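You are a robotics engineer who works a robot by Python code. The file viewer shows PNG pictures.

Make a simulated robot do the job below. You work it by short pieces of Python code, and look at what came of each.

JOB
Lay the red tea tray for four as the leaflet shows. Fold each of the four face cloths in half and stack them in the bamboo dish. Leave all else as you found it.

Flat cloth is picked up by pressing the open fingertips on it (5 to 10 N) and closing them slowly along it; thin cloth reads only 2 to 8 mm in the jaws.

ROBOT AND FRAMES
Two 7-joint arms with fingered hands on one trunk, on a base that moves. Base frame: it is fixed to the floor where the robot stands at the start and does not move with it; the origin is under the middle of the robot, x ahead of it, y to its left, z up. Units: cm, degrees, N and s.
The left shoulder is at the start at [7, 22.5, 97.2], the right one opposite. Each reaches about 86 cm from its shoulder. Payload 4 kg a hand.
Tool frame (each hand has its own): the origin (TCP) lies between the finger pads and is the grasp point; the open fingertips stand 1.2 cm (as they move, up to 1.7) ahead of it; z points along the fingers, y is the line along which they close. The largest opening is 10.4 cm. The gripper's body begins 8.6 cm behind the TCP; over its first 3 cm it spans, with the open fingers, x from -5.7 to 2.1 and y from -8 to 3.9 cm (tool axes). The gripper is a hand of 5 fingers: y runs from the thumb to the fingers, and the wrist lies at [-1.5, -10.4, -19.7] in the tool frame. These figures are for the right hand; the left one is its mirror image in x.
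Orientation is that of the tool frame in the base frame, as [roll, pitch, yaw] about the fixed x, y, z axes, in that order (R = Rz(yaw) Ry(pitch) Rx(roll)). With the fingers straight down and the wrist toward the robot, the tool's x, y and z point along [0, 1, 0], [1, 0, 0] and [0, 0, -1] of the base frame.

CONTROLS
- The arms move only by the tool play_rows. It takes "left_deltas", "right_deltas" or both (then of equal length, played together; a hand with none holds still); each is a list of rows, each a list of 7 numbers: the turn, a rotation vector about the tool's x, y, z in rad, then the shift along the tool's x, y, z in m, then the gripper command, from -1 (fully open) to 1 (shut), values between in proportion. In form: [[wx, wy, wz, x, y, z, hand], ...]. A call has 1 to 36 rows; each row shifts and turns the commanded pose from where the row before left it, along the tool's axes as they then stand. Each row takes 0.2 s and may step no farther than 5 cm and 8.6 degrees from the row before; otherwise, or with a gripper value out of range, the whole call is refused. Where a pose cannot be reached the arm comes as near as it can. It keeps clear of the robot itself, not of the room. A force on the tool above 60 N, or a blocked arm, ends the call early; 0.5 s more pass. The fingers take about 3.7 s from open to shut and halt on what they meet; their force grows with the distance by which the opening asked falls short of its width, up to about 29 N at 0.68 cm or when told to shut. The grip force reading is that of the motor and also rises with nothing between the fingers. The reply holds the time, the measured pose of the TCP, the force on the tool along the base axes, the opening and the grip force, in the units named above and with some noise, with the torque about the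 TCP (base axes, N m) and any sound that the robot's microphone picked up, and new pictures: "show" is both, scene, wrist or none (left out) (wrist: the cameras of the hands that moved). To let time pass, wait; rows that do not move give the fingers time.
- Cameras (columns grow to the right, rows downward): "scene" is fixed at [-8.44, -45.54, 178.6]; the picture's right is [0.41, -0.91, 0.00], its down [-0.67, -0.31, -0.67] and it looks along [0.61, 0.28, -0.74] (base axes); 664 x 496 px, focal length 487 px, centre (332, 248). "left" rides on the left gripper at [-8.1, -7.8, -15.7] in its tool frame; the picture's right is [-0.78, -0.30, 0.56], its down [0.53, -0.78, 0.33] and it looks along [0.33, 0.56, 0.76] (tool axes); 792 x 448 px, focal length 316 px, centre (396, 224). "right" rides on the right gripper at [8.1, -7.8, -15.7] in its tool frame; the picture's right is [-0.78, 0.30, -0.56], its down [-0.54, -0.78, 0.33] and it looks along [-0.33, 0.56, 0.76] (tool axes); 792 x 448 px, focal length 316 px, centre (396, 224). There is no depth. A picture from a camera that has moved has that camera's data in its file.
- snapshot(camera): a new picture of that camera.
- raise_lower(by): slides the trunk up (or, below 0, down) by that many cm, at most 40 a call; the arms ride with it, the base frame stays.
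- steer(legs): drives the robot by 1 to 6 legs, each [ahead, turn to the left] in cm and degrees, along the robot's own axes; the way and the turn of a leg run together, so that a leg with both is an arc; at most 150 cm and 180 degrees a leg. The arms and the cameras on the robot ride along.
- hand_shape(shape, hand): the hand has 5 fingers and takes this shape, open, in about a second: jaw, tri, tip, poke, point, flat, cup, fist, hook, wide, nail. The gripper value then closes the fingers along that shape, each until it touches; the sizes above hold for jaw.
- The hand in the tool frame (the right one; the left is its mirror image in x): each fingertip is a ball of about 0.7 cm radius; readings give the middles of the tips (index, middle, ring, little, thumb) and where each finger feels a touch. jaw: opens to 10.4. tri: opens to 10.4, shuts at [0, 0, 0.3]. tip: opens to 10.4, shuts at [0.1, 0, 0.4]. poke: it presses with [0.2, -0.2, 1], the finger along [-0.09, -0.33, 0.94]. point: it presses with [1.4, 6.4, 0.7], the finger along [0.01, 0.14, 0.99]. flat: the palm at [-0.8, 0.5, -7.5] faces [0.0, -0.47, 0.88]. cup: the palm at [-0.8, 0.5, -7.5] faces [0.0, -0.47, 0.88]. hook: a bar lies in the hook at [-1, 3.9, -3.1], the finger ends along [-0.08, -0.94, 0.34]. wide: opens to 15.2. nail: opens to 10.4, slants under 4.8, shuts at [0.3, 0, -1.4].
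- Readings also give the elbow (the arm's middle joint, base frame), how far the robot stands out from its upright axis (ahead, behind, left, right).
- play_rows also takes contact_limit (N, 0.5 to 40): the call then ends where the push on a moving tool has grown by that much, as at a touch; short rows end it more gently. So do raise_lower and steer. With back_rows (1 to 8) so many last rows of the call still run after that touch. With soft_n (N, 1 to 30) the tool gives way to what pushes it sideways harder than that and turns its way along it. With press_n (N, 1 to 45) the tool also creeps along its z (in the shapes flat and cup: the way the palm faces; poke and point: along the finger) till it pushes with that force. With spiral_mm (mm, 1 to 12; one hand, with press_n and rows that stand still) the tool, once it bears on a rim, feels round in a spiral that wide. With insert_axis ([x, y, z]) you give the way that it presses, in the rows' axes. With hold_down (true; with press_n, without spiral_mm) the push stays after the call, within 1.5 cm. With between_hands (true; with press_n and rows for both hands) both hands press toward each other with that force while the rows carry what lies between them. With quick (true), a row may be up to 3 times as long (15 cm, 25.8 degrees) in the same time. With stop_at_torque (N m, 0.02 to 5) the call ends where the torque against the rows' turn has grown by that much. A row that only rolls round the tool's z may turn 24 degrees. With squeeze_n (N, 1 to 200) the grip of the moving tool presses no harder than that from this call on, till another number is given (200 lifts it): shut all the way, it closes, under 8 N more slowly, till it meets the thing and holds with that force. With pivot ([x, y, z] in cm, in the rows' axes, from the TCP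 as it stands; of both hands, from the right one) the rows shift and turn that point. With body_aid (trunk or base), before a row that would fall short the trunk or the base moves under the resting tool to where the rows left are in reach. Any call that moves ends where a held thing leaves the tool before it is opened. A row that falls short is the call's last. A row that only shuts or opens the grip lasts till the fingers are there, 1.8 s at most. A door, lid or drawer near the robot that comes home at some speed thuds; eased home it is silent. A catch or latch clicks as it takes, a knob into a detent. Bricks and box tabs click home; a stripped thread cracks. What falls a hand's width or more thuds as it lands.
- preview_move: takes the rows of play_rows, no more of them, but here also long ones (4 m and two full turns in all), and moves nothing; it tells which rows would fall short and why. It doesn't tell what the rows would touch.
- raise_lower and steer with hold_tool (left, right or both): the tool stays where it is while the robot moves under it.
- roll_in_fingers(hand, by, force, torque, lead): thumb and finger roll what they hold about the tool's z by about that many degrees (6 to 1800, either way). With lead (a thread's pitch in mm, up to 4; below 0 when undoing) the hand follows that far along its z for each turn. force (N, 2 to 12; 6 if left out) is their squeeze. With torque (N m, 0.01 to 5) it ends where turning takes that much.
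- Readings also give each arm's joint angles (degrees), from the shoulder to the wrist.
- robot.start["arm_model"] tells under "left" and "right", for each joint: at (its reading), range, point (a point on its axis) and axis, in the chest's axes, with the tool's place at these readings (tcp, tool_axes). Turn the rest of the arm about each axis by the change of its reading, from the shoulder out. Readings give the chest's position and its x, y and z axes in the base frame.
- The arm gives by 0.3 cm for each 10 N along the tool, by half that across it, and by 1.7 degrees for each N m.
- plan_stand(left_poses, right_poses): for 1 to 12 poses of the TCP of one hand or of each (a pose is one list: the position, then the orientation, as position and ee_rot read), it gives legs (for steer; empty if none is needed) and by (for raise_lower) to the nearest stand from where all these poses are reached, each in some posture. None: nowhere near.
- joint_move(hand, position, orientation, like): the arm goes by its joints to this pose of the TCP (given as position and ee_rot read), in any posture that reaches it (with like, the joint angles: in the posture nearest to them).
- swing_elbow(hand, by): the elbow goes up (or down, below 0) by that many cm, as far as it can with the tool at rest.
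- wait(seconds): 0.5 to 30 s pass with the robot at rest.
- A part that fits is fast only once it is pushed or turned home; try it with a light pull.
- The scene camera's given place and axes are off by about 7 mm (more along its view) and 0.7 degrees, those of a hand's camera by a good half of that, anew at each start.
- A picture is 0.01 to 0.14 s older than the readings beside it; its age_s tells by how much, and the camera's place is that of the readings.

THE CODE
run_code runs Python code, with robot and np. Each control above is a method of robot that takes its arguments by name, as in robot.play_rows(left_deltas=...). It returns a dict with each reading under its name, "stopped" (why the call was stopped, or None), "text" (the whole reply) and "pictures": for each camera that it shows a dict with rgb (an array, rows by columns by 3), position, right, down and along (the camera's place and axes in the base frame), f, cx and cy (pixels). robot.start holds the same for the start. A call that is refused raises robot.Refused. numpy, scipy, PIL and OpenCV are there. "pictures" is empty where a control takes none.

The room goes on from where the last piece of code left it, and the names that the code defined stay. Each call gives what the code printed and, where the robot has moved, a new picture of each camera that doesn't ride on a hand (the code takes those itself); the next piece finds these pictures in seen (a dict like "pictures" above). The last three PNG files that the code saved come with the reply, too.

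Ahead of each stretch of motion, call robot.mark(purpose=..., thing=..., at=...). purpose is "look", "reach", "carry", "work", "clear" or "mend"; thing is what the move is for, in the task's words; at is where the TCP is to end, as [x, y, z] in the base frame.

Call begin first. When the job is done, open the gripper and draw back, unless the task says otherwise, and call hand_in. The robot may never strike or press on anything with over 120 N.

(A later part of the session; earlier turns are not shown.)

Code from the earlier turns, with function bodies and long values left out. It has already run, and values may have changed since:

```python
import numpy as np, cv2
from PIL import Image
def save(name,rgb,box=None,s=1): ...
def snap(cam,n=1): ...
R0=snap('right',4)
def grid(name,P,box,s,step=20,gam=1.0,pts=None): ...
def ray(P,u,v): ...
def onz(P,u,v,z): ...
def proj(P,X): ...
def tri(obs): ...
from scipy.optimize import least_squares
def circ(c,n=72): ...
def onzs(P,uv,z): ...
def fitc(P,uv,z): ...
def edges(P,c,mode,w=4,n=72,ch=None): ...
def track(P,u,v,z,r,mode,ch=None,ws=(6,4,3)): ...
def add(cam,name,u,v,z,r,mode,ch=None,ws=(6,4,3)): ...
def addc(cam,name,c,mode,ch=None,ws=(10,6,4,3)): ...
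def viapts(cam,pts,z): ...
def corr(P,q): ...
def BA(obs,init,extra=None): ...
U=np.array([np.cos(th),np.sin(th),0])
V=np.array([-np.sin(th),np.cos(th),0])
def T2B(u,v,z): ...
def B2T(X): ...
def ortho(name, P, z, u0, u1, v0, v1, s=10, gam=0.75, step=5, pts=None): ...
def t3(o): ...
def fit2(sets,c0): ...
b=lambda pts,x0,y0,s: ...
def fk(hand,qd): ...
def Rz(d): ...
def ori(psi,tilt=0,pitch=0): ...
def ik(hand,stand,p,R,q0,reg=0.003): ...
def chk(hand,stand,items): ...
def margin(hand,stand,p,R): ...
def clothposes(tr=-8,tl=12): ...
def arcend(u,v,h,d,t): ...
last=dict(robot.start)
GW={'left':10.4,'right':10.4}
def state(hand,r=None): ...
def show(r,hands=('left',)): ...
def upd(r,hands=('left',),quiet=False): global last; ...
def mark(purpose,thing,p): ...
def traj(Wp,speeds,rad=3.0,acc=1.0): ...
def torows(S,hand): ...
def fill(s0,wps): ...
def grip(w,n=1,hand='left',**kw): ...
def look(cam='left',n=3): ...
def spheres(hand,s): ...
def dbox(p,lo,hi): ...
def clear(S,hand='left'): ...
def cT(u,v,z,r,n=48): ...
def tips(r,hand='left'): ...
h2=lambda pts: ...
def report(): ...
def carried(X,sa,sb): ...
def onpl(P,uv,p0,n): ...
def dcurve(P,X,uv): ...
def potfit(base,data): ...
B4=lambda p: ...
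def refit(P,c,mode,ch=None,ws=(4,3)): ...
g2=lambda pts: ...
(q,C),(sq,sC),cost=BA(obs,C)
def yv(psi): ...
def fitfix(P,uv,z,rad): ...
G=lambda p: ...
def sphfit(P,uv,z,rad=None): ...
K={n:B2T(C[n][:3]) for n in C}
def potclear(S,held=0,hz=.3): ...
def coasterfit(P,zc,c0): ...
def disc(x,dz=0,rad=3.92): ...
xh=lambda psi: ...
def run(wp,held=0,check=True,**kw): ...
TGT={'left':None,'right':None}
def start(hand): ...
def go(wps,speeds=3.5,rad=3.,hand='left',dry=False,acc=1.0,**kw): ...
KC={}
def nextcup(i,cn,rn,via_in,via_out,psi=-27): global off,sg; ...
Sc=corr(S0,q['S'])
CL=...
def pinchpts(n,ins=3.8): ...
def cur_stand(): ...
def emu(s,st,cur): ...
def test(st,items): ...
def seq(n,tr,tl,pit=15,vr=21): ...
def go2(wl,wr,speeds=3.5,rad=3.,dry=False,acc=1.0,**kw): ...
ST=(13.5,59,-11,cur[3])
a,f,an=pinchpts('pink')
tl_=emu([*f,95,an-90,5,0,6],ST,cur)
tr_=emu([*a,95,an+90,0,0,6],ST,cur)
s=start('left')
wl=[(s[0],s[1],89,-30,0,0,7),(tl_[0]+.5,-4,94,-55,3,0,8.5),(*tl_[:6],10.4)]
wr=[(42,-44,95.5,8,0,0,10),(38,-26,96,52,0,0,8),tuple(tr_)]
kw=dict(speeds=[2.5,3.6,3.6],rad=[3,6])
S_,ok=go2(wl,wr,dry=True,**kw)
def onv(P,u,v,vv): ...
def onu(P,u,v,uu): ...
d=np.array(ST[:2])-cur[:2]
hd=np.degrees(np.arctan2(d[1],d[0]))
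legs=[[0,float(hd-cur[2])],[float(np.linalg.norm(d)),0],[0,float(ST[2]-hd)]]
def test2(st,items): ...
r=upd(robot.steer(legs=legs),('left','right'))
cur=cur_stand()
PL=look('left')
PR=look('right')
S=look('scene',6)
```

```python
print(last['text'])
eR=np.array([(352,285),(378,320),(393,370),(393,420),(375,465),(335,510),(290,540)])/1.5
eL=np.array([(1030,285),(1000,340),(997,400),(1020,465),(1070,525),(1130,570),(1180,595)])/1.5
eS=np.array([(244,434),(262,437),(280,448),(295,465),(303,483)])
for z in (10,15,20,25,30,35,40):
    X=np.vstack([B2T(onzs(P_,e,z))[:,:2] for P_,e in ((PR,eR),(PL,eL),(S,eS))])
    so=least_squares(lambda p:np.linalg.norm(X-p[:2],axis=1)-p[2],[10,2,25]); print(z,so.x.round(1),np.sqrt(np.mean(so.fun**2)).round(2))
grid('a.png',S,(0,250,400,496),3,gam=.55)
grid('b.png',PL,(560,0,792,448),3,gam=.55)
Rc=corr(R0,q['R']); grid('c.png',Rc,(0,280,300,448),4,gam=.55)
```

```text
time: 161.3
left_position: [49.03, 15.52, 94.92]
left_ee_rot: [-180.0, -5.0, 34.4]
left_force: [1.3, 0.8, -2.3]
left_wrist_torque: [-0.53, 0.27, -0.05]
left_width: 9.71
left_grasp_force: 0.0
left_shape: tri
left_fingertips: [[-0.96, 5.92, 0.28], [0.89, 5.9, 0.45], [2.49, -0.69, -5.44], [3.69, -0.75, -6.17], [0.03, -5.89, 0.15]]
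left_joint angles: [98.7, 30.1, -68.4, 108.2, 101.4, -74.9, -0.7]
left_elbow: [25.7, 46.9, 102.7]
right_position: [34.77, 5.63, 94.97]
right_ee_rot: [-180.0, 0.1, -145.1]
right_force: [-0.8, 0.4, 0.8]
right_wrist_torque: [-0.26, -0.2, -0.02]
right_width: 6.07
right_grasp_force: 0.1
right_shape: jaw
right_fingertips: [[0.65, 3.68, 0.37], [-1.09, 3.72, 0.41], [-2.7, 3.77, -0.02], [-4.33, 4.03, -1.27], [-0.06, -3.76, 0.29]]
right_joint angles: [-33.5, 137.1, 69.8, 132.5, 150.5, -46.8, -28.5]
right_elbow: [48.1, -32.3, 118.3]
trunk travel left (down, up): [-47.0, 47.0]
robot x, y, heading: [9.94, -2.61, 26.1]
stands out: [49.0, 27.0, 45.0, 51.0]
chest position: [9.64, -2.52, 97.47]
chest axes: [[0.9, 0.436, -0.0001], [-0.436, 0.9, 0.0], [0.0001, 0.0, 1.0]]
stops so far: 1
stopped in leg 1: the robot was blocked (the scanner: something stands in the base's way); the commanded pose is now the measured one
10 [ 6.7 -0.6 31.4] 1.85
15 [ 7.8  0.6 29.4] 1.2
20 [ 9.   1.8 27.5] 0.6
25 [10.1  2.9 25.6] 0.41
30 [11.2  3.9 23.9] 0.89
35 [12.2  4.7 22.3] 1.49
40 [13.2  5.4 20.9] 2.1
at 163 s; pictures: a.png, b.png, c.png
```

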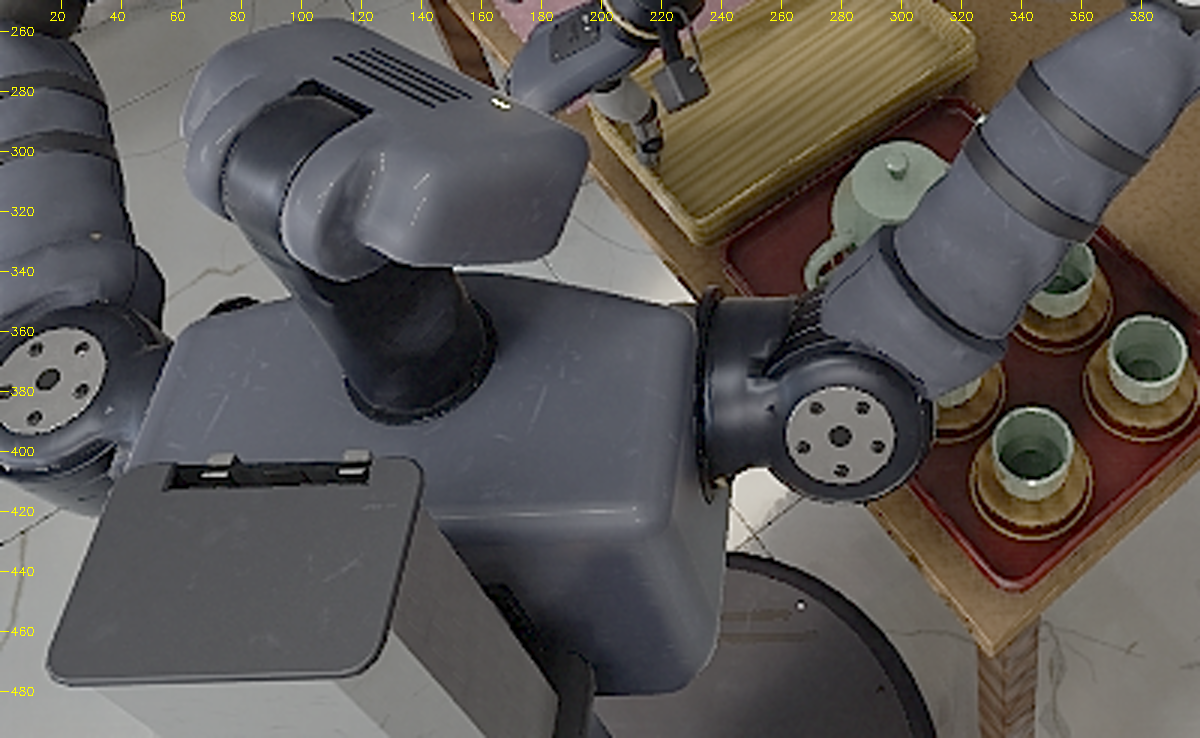

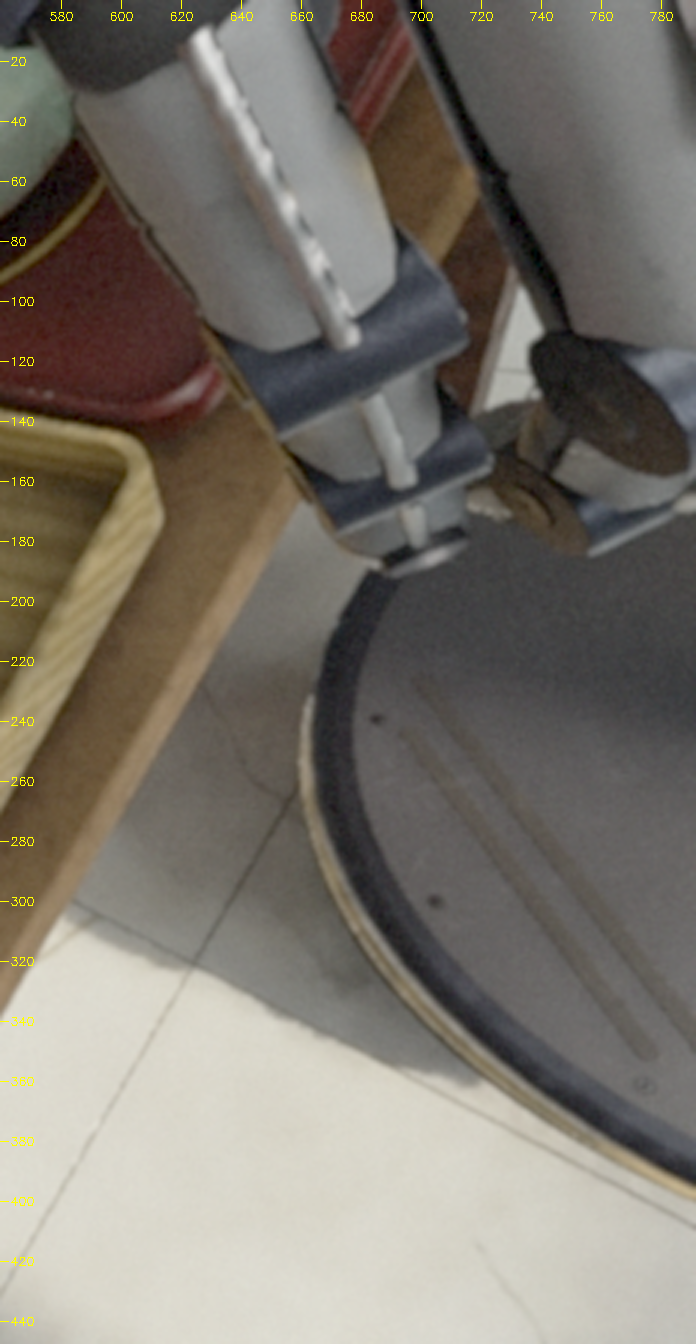

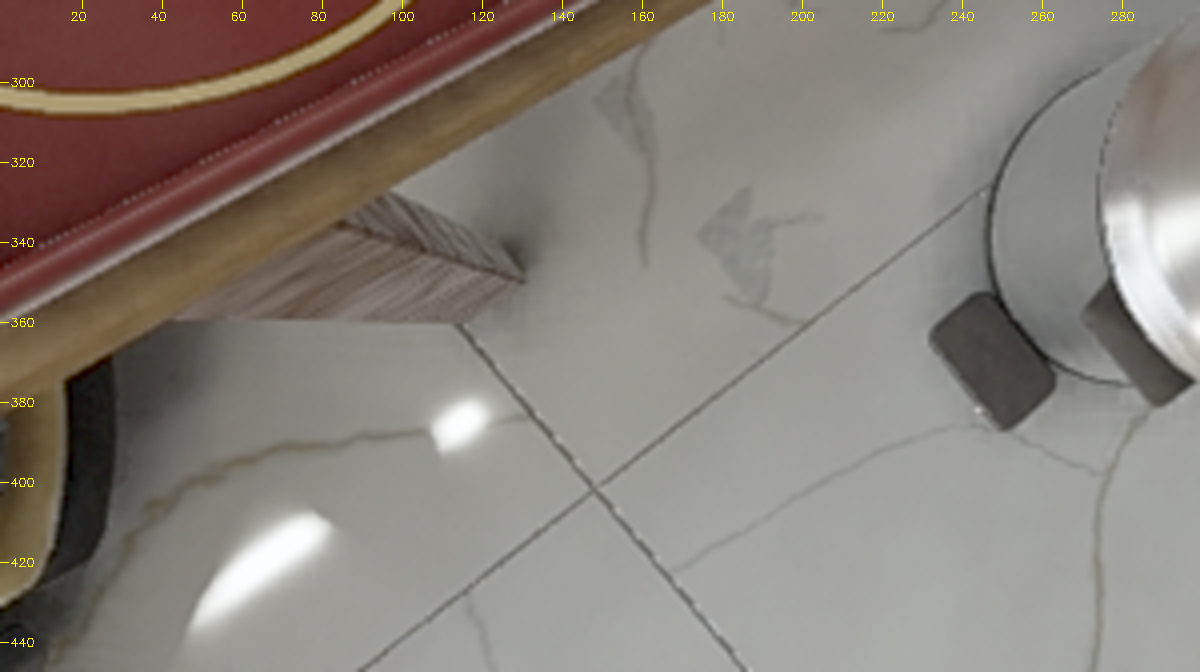

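```python
cur=cur_stand(); p1=np.array(arcend(cur[0],cur[1],cur[2],-8,0)); d=np.array(ST[:2])-p1[:2]; hd=np.degrees(np.arctan2(d[1],d[0]))
legs=[[-8,0],[0,float(hd-cur[2])],[float(np.linalg.norm(d)),0],[0,float(ST[2]-hd)]]; print(legs)
mark('reach','face cloths',(56.3,50,95))
r=upd(robot.steer(legs=legs),('left','right')); TGT['left']=TGT['right']=None
cur=cur_stand(); print(cur)
PL=look('left'); PR=look('right'); S=look('scene',6)
grid('a.png',PL,(0,0,792,448),1.5,step=40,gam=.8); grid('b.png',PR,(0,0,792,448),1.5,step=40,gam=.8)
grid('c.png',S,(230,270,430,455),5,gam=.75)
```

```text
[[-8, 0], [0, 31.684346881531667], [64.05239135767656, 0], [0, -93.12036179086496]]
t 173.2 stopped: None
left [ 56.13  50.23  94.94 -91.91   5.     0.  ] w 9.71 gf 0.0 F [ 0.9  0.2 -1.4] el [ 56.  89. 103.] q [98.7, 30.0, -68.3, 108.2, 101.3, -74.9, -0.6]
right [38.85 50.72 94.96 88.59 -0.1  -0.  ] w 6.07 gf 0.1 F [ 0.8  0.4 -0.3] el [ 27.  12. 118.] q [-33.6, 137.0, 69.8, 132.5, 150.4, -46.9, -28.6]
   stops so far : 1
[ 13.72183417  59.05466846 -10.46838936  97.47      ]
at 175 s; pictures: scene, a.png, b.png, c.png
```

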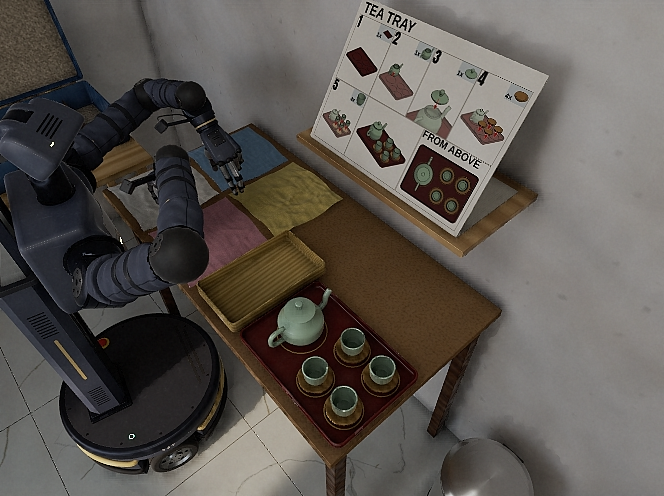

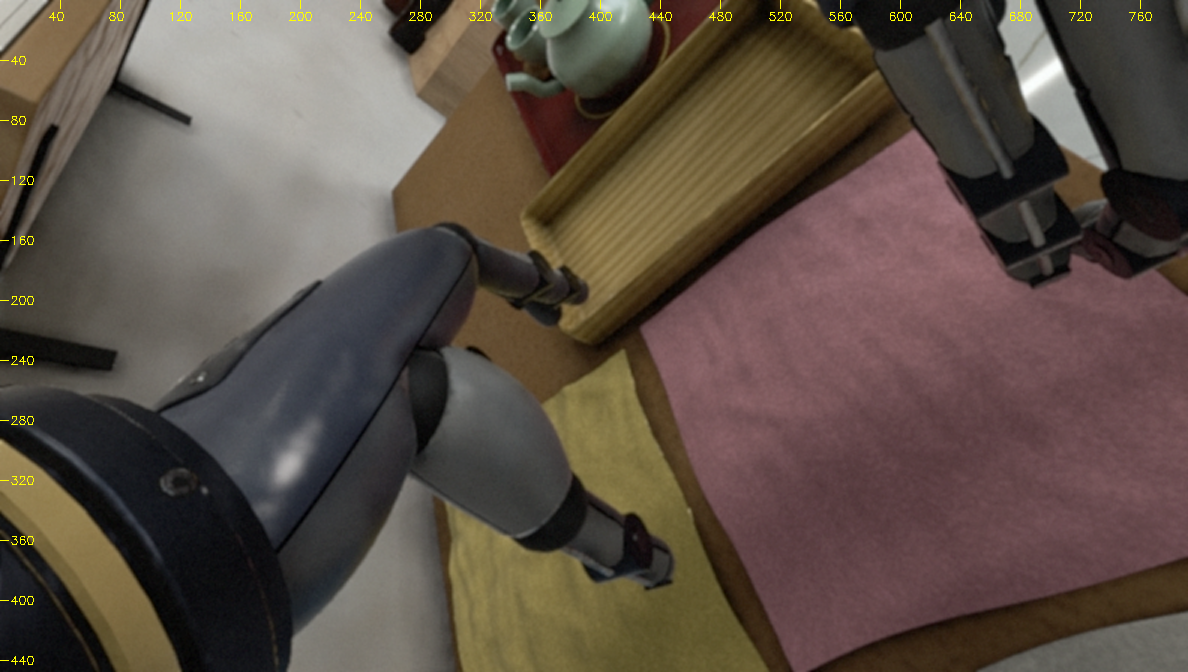

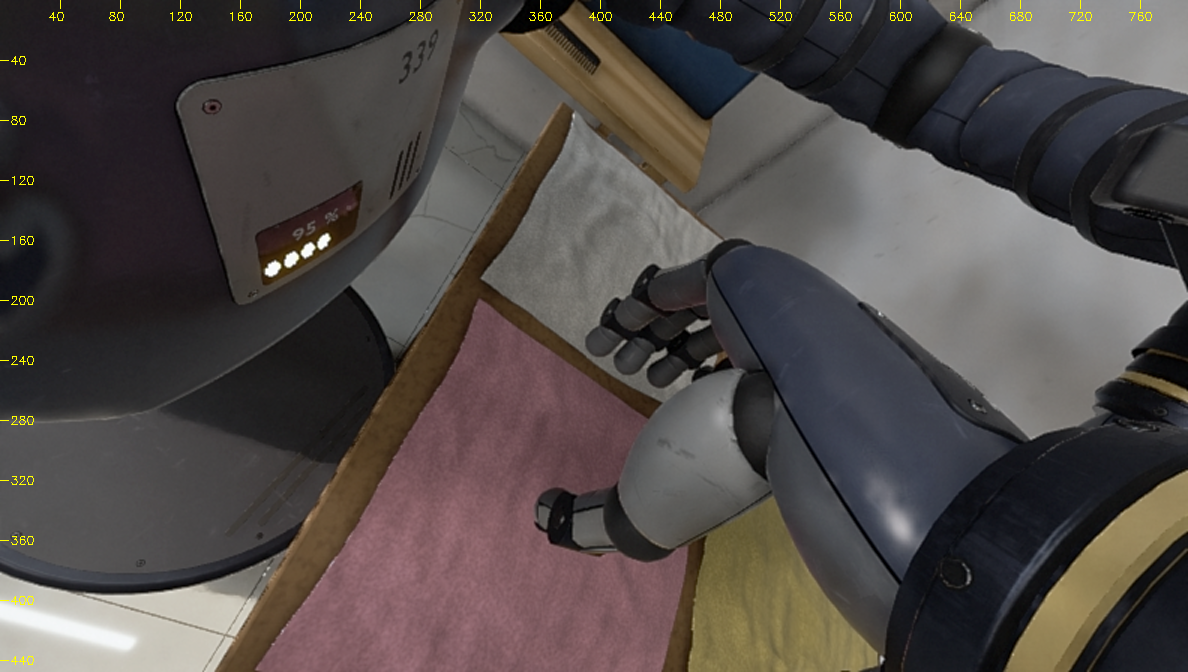

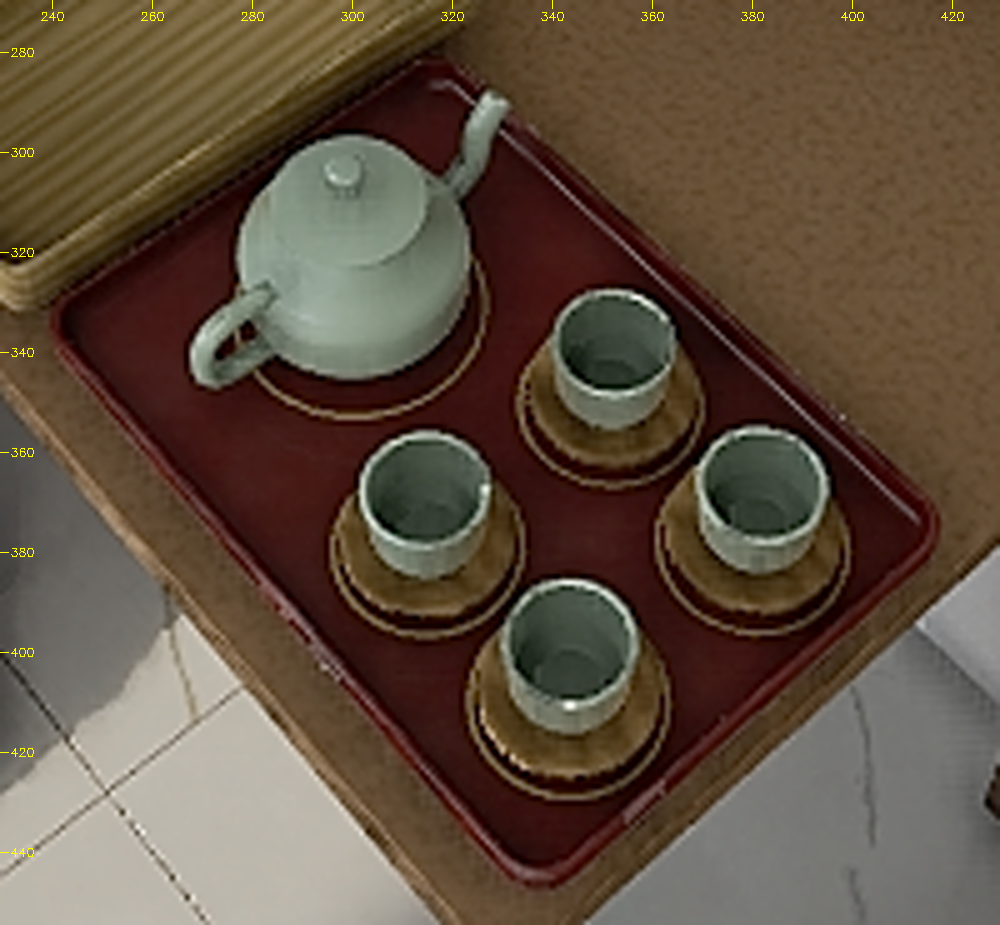

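```python
pts=[p for n in CL for p in CL[n]]
ims=[ortho(None,P_,78.2,30,68,32,70,16,pts=pts) for P_ in (PL,PR)]
Image.fromarray(np.hstack(ims)).save('a.png')
for n in ('r1','r2','r3','r4'):
    c=refit(S,np.r_[T2B(*KC[n][:2],84.0),2.64],'peak',None,(2,2)); print(n,(B2T(c[:3])-K[n])[:2].round(2),c[3].round(2))
ortho('b.png',PR,78.2,30,68,55,95,16,pts=pts)
```

```text
r1 [-0.09 -0.08] 2.67
r2 [-0.07 -0.06] 2.65
r3 [-0.14 -0.14] 2.65
r4 [-0.05  0.04] 2.65
at 175 s; pictures: a.png, b.png
```

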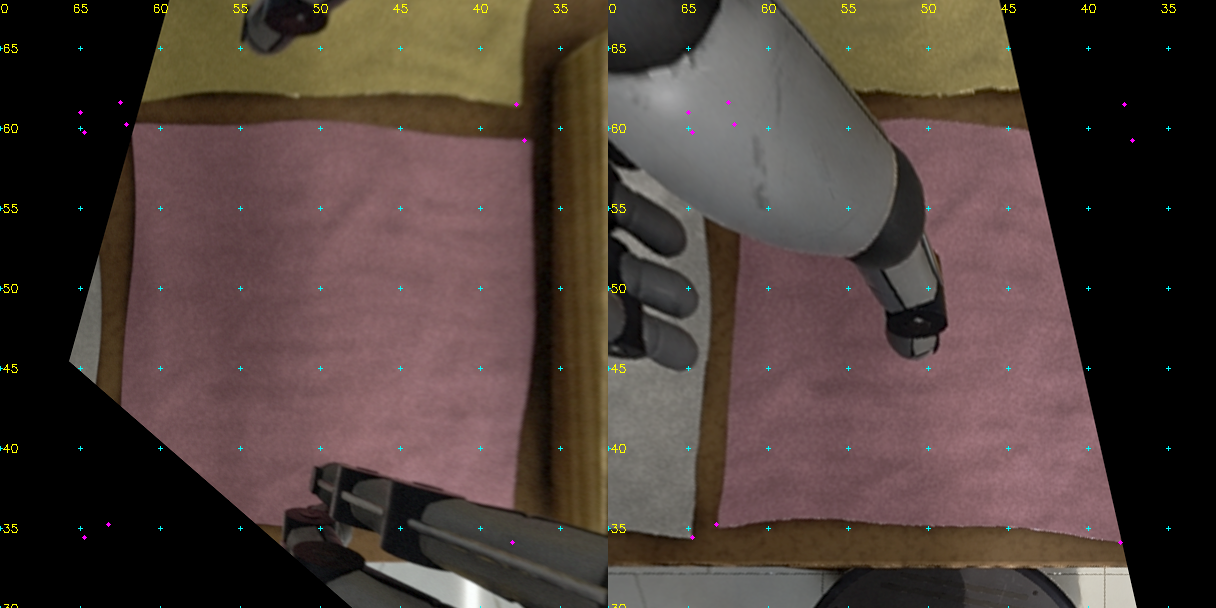

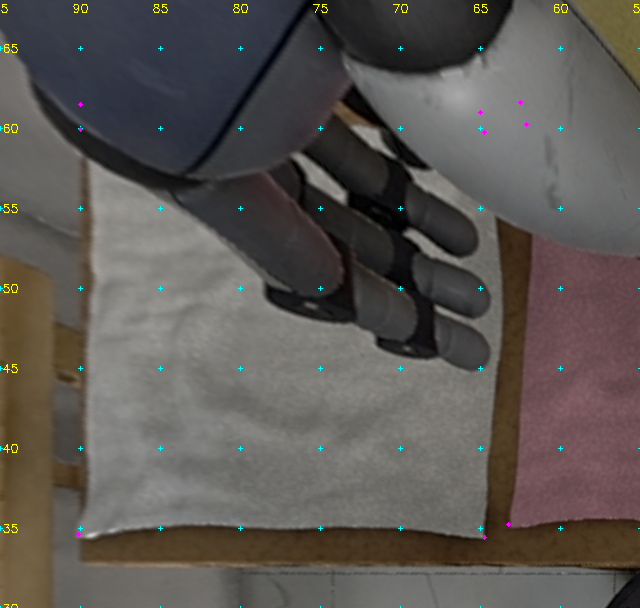

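```python
mark('reach','pink face cloth',(56.2,49.2,79.4))
r=upd(robot.hand_shape(shape='jaw',hand='left'),quiet=True); GW['left']=10.4
a=np.array([38.7,50.25]); f=np.array([56.2,49.2]); an=np.degrees(np.arctan2(*(f-a)[::-1])); print(an)
wl=[(*f,83,an-90,3,0,5.8),(*f,79.7,an-90,3,0,4.8)]; wr=[(*a,83,an+90,0,0,5),(*a,79.7,an+90,0,0,4.8)]
kw=dict(speeds=[1.8,1.0],rad=1)
S_,ok=go2(wl,wr,dry=True,**kw); assert ok
r=go2(wl,wr,**kw)
def grip2(ws,**kw):
    rows=[[0,0,0,0,0,0,float(np.clip(1-2*w/10.4,-1,1))] for w in ws]
    r=robot.play_rows(left_deltas=rows,right_deltas=rows,**kw); GW['left']=GW['right']=ws[-1]
    if 'press_n' in kw: TGT['left']=TGT['right']=None
    return upd(r,('left','right'))
r=grip2([4.8]*5,press_n=7,squeeze_n=200); print(r['left_fingertips'],r['right_fingertips'])
def both(box=(200,100,600,448),s=2):
    global PL,PR
    PL=look('left'); PR=look('right')
    grid('a.png',PL,box,s,step=40,gam=.8); grid('b.png',PR,(792-box[2],box[1],792-box[0],box[3]),s,step=40,gam=.8)
both()
```

```text
-3.4336303624505127
12 every row is in reach
shelf clearance 17.1 at row 0 wall 28.8
shelf clearance 23.9 at row 0 wall 45.5
t 179.4 stopped: None
left [ 56.2   49.25  79.75 -93.41   3.4    0.  ] w 4.71 gf 0.1 F [ 1.5 -0.2 -1.2] el [56. 90. 94.] q [83.1, 32.0, -78.4, 113.8, 86.1, -62.5, -2.8]
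right [38.89 50.3  79.72 86.59  0.   -0.1 ] w 4.92 gf 0.0 F [-0.3 -0.7  0.4] el [ 34.  14. 115.] q [-47.0, 143.4, 51.3, 144.0, 113.2, -21.6, -12.8]
   left joints allow a turn about the tool's z of : [170.0, -110.0]
   right joints allow a turn about the tool's z of : [0.0, -40.0]
   stops so far : 1
t 180.8 stopped: None
left [ 56.24  49.2   79.24 -93.31   3.1   -0.7 ] w 4.76 gf 0.1 F [1.2 0.8 8.1] el [56. 90. 94.] q [82.1, 32.3, -78.5, 113.7, 85.6, -61.5, -3.3]
right [38.92 50.39 79.21 86.69 -0.2  -0.1 ] w 4.9 gf 0.0 F [-1.6 -0.2  7.4] el [ 34.  14. 115.] q [-47.3, 144.2, 50.0, 143.9, 111.6, -20.2, -12.1]
   left_mean force : [1.19, -0.55, 4.63]
   right_mean force : [-0.76, -0.08, 4.16]
   left joints allow a turn about the tool's z of : [170.0, -110.0]
   right joints allow a turn about the tool's z of : [0.0, -40.0]
   stops so far : 1
[[-0.59, 3.01, 0.36], [1.09, 3.09, 0.4], [2.74, 3.09, 0.03], [4.23, 3.36, -1.2], [-0.12, -3.18, 0.26]] [[0.58, 3.15, 0.47], [-1.1, 3.23, 0.4], [-2.72, 3.18, -0.02], [-4.32, 3.39, -1.21], [0.0, -3.29, 0.28]]
at 181 s; pictures: scene, a.png, b.png
```

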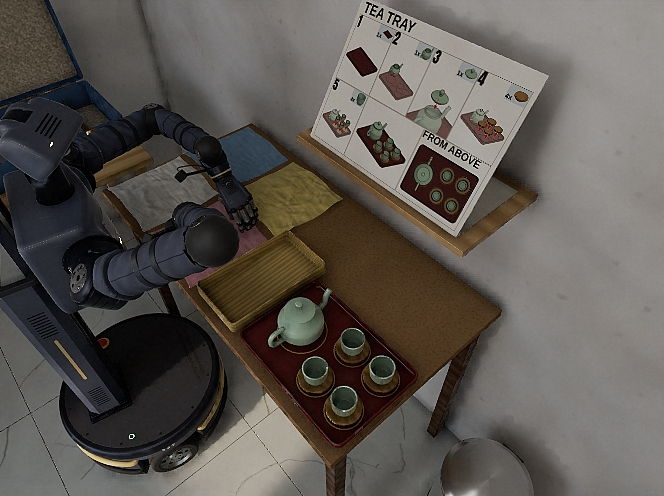

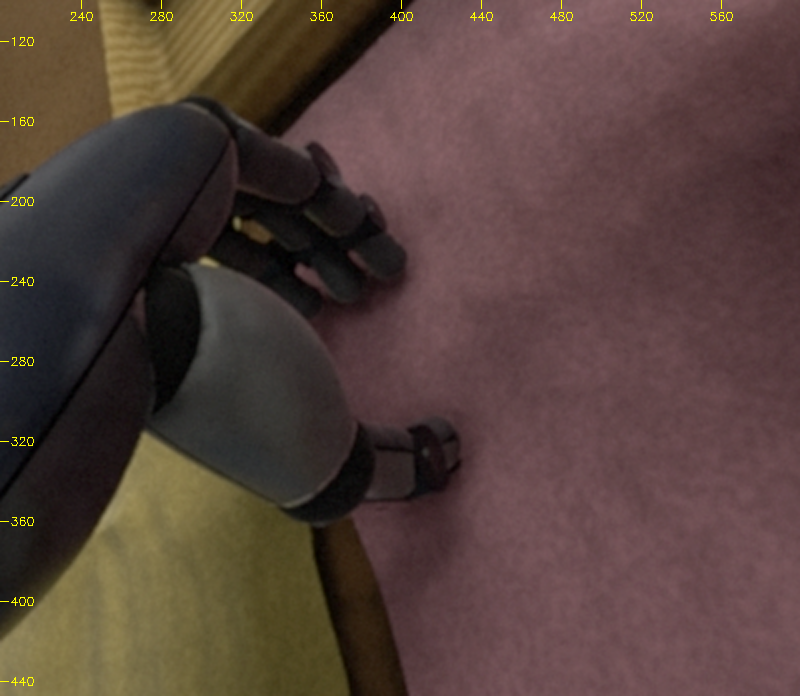

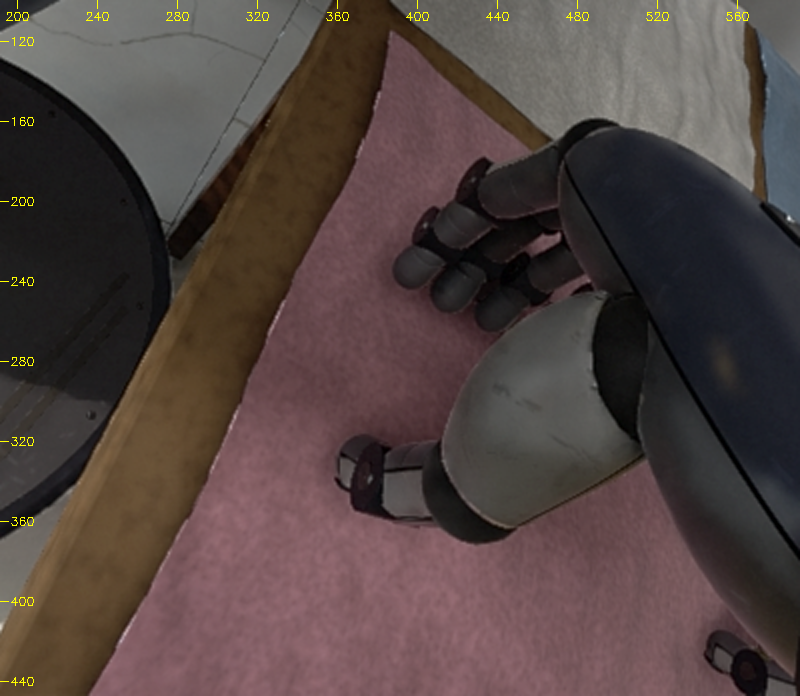

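```python
mark('work','pink face cloth',(56.2,49.2,79.3))
r=grip2(list(np.linspace(4.4,0,12))+[0,0],press_n=7); print(r['left_fingertips'],r['right_fingertips'])
both()
S=look('scene',4); grid('c.png',S,(140,160,340,340),5,gam=.8)
```

```text
t 182.0 stopped: stopped in row 2 (left hand): the held thing left the tool; the commanded pose is now the measured one
left [ 56.17  48.99  79.27 -93.31   3.    -0.8 ] w 3.77 gf 0.1 F [0.6 0.8 1. ] el [56. 90. 94.] q [82.1, 32.0, -78.4, 113.6, 85.6, -61.5, -3.0]
right [38.99 50.33 79.21 86.59 -0.1  -0.2 ] w 3.66 gf 0.2 F [ 0.7 -1.   6.3] el [ 34.  14. 115.] q [-47.3, 144.1, 50.1, 143.8, 111.7, -20.3, -12.2]
   left_mean force : [-0.83, -4.29, 5.25]
   right_mean force : [0.22, 0.68, 2.5]
   left joints allow a turn about the tool's z of : [170.0, -110.0]
   right joints allow a turn about the tool's z of : [0.0, -40.0]
   stops so far : 1
   stopped in row 2 (left hand) : the held thing left the tool; the commanded pose is now the measured one
[[-0.5, 2.51, 0.42], [1.12, 2.7, 0.41], [2.75, 2.67, 0.09], [4.2, 2.88, -1.25], [0.08, -2.58, 0.31]] [[0.59, 2.56, 0.51], [-1.14, 2.7, 0.37], [-2.73, 2.72, 0.03], [-4.28, 3.05, -1.18], [0.02, -2.48, 0.32]]
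at 182 s; pictures: scene, a.png, b.png, c.png
```

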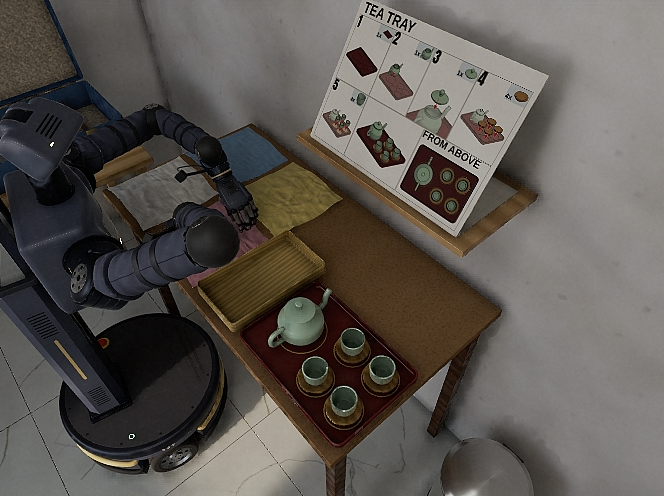

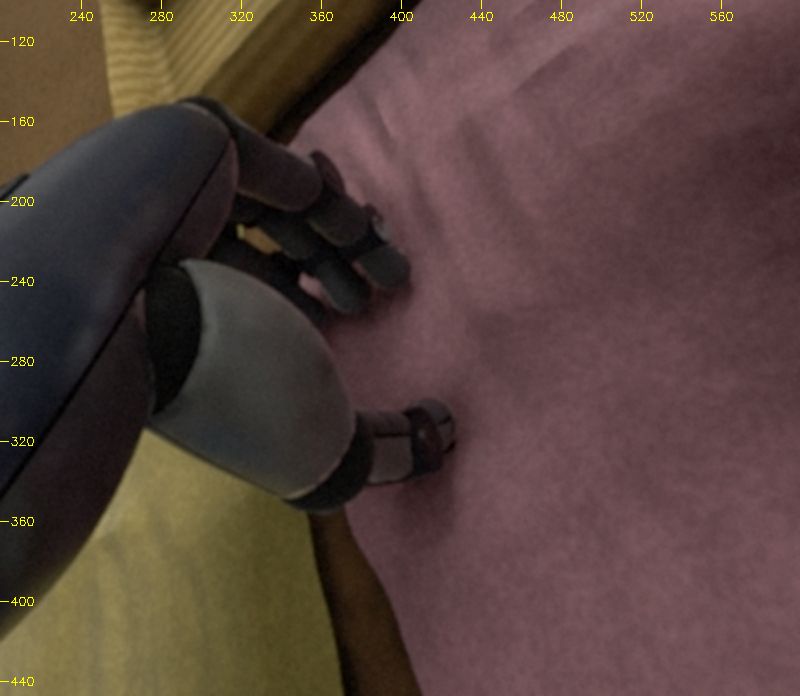

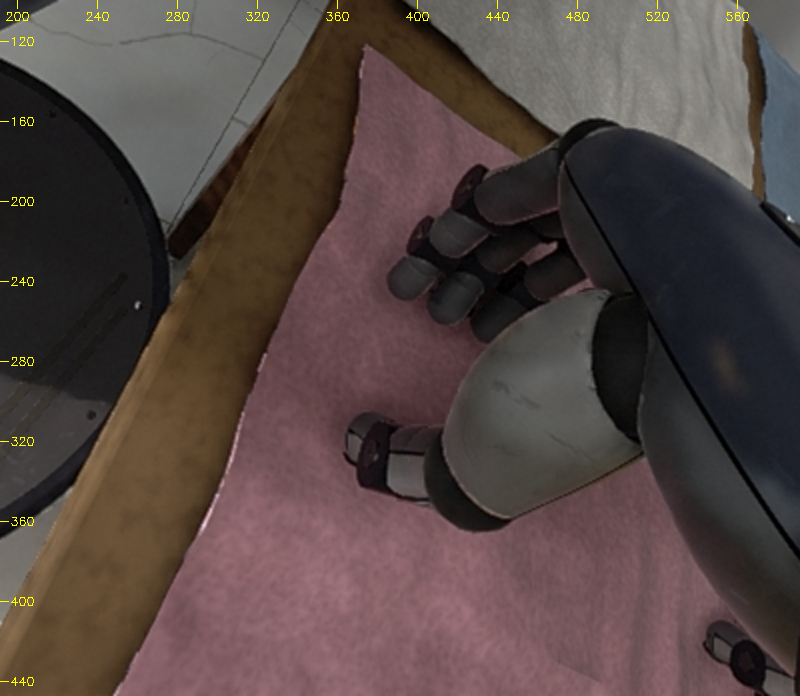

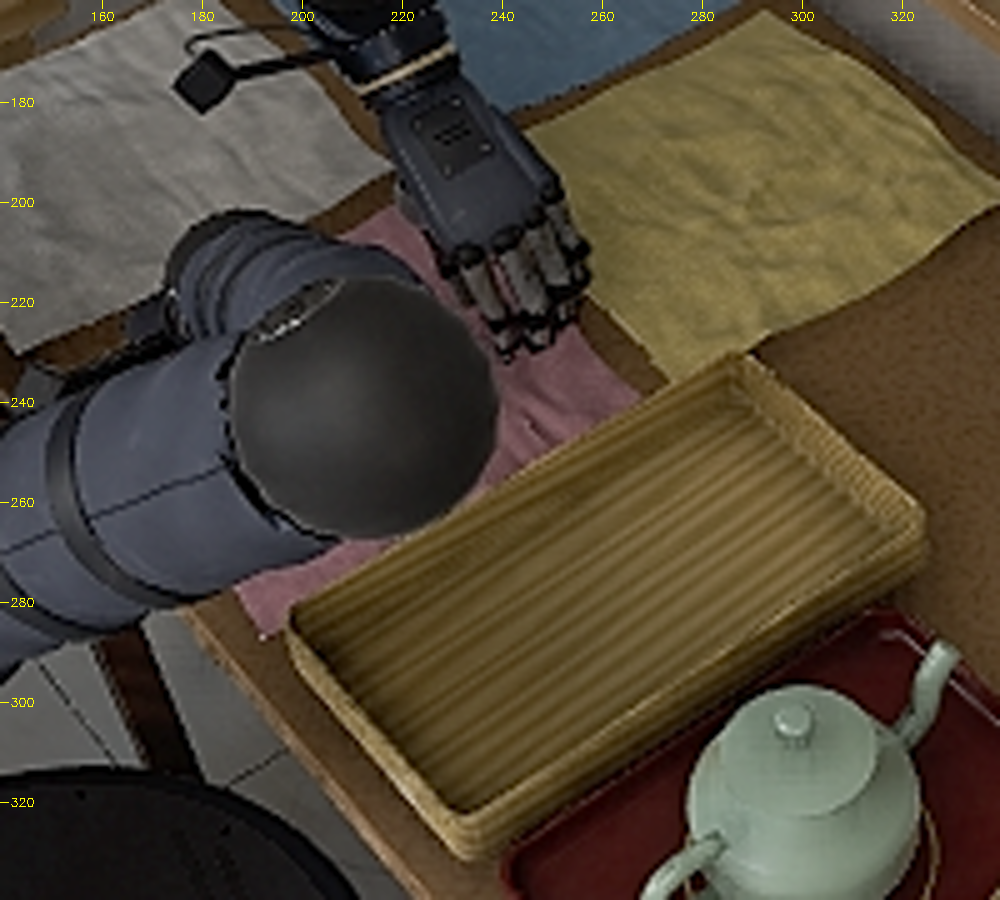

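```python
pts=[p for n in CL for p in CL[n]]
ims=[ortho(None,P_,78.2,30,66,32,68,18,pts=pts) for P_ in (PL,PR)]
Image.fromarray(np.hstack(ims)).save('a.png')
ortho('b.png',S,78.2,30,66,32,68,18,pts=pts)
print(last['text'])
```

```text
time: 182.0
left_position: [71.46, 21.18, 79.27]
left_ee_rot: [179.2, -3.0, -27.9]
left_force: [0.9, 0.5, 1.0]
left_mean force: [-0.83, -4.29, 5.25]
left_wrist_torque: [0.05, 0.44, 0.2]
left_width: 3.77
left_grasp_force: 0.1
left_shape: jaw
left_fingertips: [[-0.5, 2.51, 0.42], [1.12, 2.7, 0.41], [2.75, 2.67, 0.09], [4.2, 2.88, -1.25], [0.08, -2.58, 0.31]]
left_joint angles: [82.1, 32.0, -78.4, 113.6, 85.6, -61.5, -3.0]
left_elbow: [88.4, 58.9, 93.9]
right_position: [56.4, 29.54, 79.21]
right_ee_rot: [179.8, 0.1, 152.0]
right_force: [0.2, -1.2, 6.3]
right_mean force: [0.22, 0.68, 2.5]
right_wrist_torque: [0.0, -0.18, 0.05]
right_width: 3.66
right_grasp_force: 0.2
right_shape: jaw
right_fingertips: [[0.59, 2.56, 0.51], [-1.14, 2.7, 0.37], [-2.73, 2.72, 0.03], [-4.28, 3.05, -1.18], [0.02, -2.48, 0.32]]
right_joint angles: [-47.3, 144.1, 50.1, 143.8, 111.7, -20.3, -12.2]
right_elbow: [36.8, -1.4, 115.3]
left joints allow a turn about the tool's z of: [170.0, -110.0]
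right joints allow a turn about the tool's z of: [0.0, -40.0]
trunk travel left (down, up): [-47.0, 47.0]
robot x, y, heading: [36.66, 48.07, -35.3]
stands out: [50.0, 27.0, 45.0, 48.0]
chest position: [37.02, 48.03, 97.5]
chest axes: [[0.8189, -0.574, 0.0004], [0.574, 0.8189, 0.0], [-0.0003, 0.0003, 1.0]]
stops so far: 1
stopped in row 2 (left hand): the held thing left the tool; the commanded pose is now the measured one
at 182 s; pictures: a.png, b.png
```

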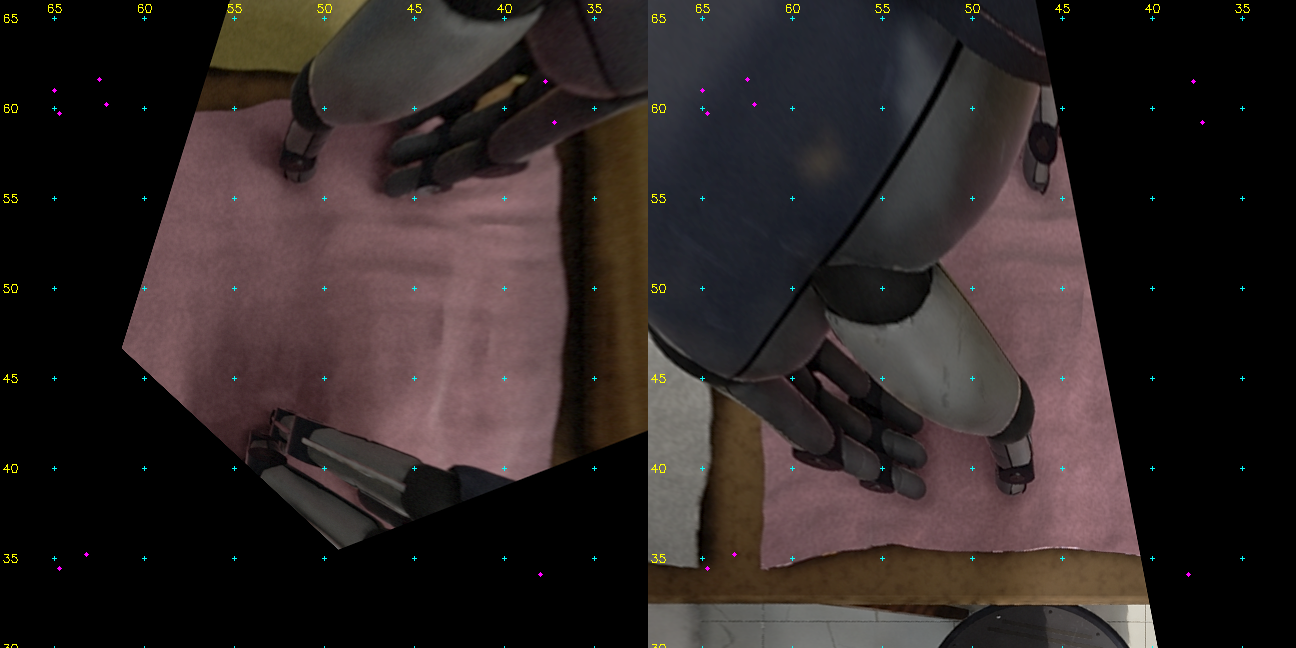

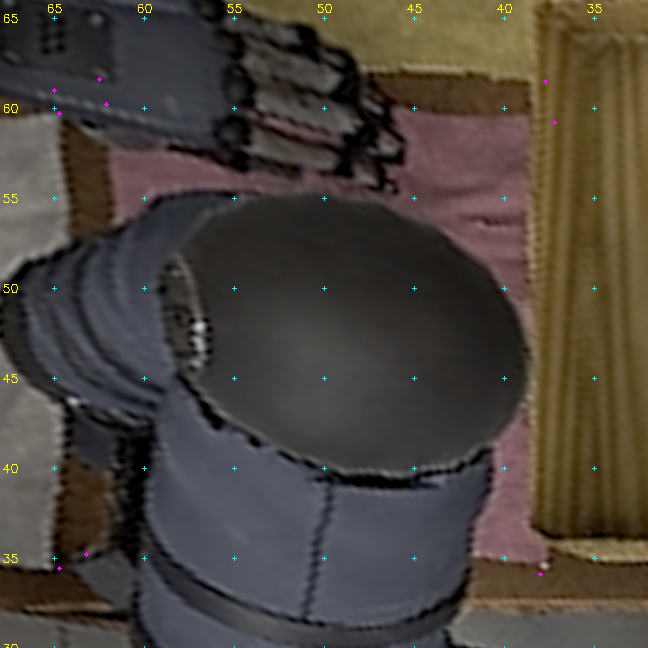

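```python
r=grip2([3.7,3.7]+list(np.linspace(3.2,0,8))+[0,0],press_n=7); print(r['left_fingertips'],r['right_fingertips'])
both()
S=look('scene',4); grid('c.png',S,(140,160,340,340),5,gam=.8)
```

```text
t 183.3 stopped: stopped in row 1 (left hand): the held thing left the tool; the commanded pose is now the measured one
left [ 56.12  48.78  79.26 -93.31   3.1   -1.3 ] w 3.68 gf 0.1 F [ 0.6 -0.7 -0.7] el [56. 90. 94.] q [81.8, 32.0, -78.2, 113.7, 85.3, -61.1, -3.0]
right [38.96 50.33 79.18 86.59 -0.1  -0.2 ] w 3.43 gf 0.0 F [-0.6 -1.1  6.5] el [ 34.  14. 115.] q [-47.2, 144.2, 50.0, 143.9, 111.7, -20.3, -12.1]
   left_touch : [None, None, None, None, [-0.39, -2.93, 1.16]]
   left joints allow a turn about the tool's z of : [170.0, -110.0]
   right joints allow a turn about the tool's z of : [0.0, -40.0]
   stops so far : 1
   stopped in row 1 (left hand) : the held thing left the tool; the commanded pose is now the measured one
[[-0.59, 2.61, 0.36], [1.11, 2.64, 0.4], [2.73, 2.62, 0.14], [4.31, 2.82, -1.16], [0.08, -2.58, 0.31]] [[0.59, 2.59, 0.38], [-1.12, 2.47, 0.44], [-2.73, 2.61, 0.02], [-4.14, 2.76, -1.18], [0.01, -2.26, 0.36]]
at 183 s; pictures: scene, a.png, b.png, c.png
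```

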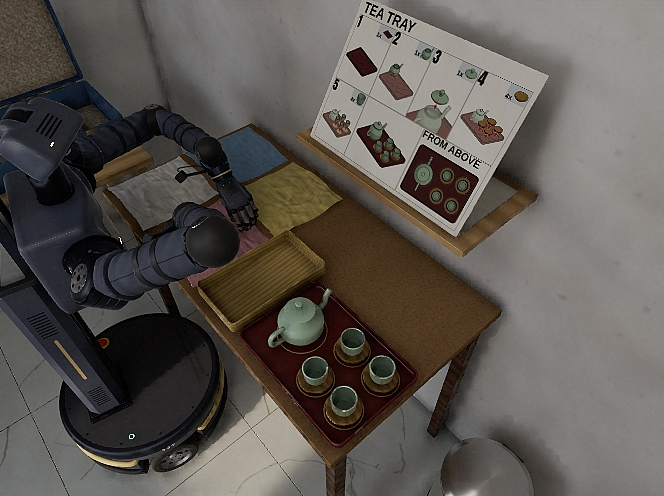

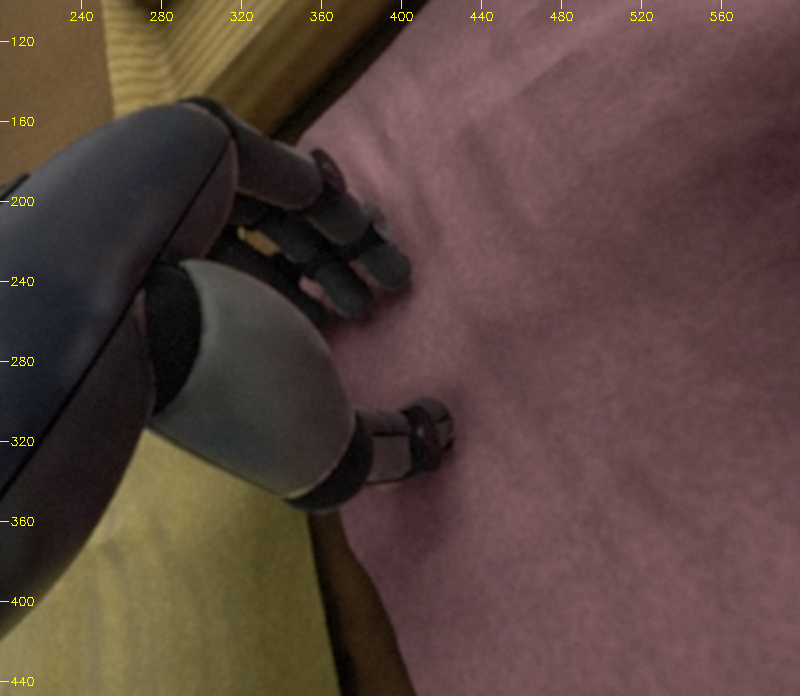

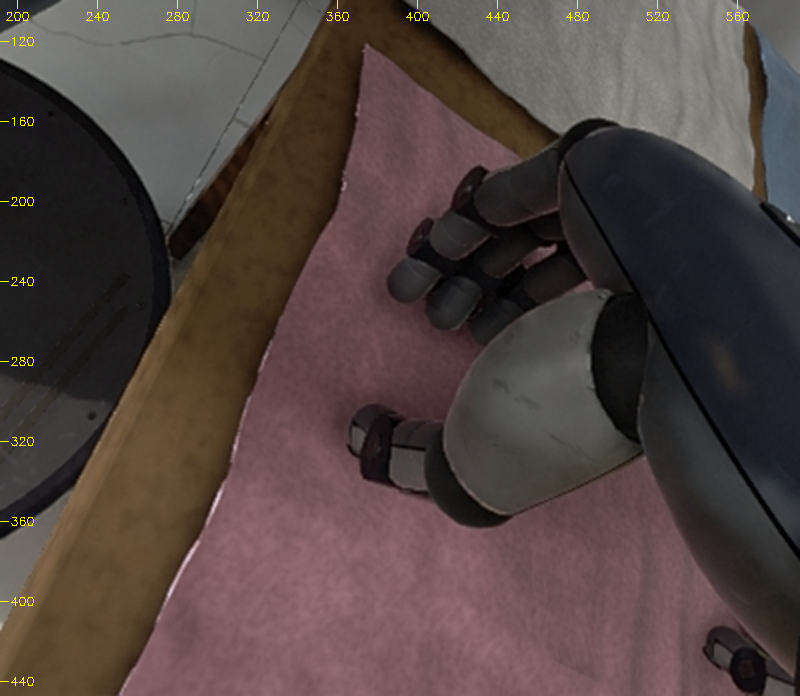

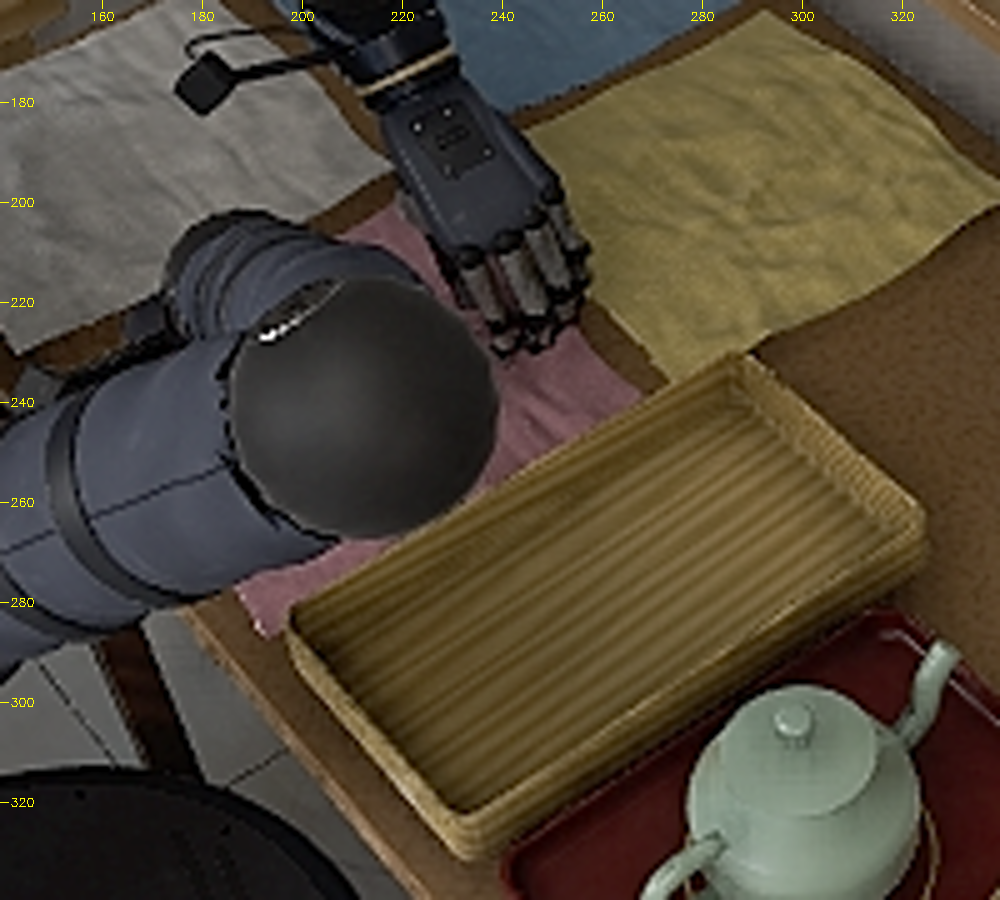

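```python
sl=state('left'); s1=sl.copy(); s1[1]=48.95; s1[5]=0.3; s1[2]=79.15; s1[6]=3.3
rl=torows(np.array([sl,s1]),'left')+[[0,0,0,0,0,0,float(1-2*w/10.4)] for w in (2.8,2.3,1.8,1.3,.8,0,0,0)]
rr=[[0,0,0,0,0,0,x[6]] for x in rl]
r=upd(robot.play_rows(left_deltas=rl,right_deltas=rr,press_n=7),('left','right')); GW['left']=GW['right']=0; print(r['left_fingertips'],r['right_fingertips'])
both()
S=look('scene',4); grid('c.png',S,(140,160,340,340),5,gam=.8)
```

```text
t 185.5 stopped: stopped in row 5 (right hand): the held thing left the tool; the commanded pose is now the measured one
left [ 56.16  48.84  79.22 -93.41   3.1   -0.3 ] w 1.27 gf 18.0 F [1.  0.6 1.1] el [56. 90. 94.] q [82.2, 31.4, -78.4, 113.3, 85.4, -62.2, -2.8]
right [39.   50.4  79.11 86.69 -0.1  -0.4 ] w 1.29 gf 17.0 F [-0.6  0.3  0.5] el [ 34.  14. 115.] q [-47.5, 144.1, 50.0, 143.9, 111.4, -20.0, -12.2]
   left_mean force : [0.25, -2.27, 7.8]
   right_mean force : [-0.33, 0.2, 6.66]
   left joints allow a turn about the tool's z of : [170.0, -100.0]
   right joints allow a turn about the tool's z of : [0.0, -40.0]
   stops so far : 1
   stopped in row 5 (right hand) : the held thing left the tool; the commanded pose is now the measured one
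[[-0.6, 1.15, 0.22], [1.13, 1.25, 0.19], [2.72, 1.2, 0.15], [4.2, 1.35, -1.22], [-0.17, 0.21, -0.31]] [[0.59, 1.17, 0.22], [-1.08, 1.27, 0.36], [-2.66, 1.09, 0.0], [-4.28, 1.31, -1.17], [0.14, -0.06, -0.12]]
at 186 s; pictures: scene, a.png, b.png, c.png
```

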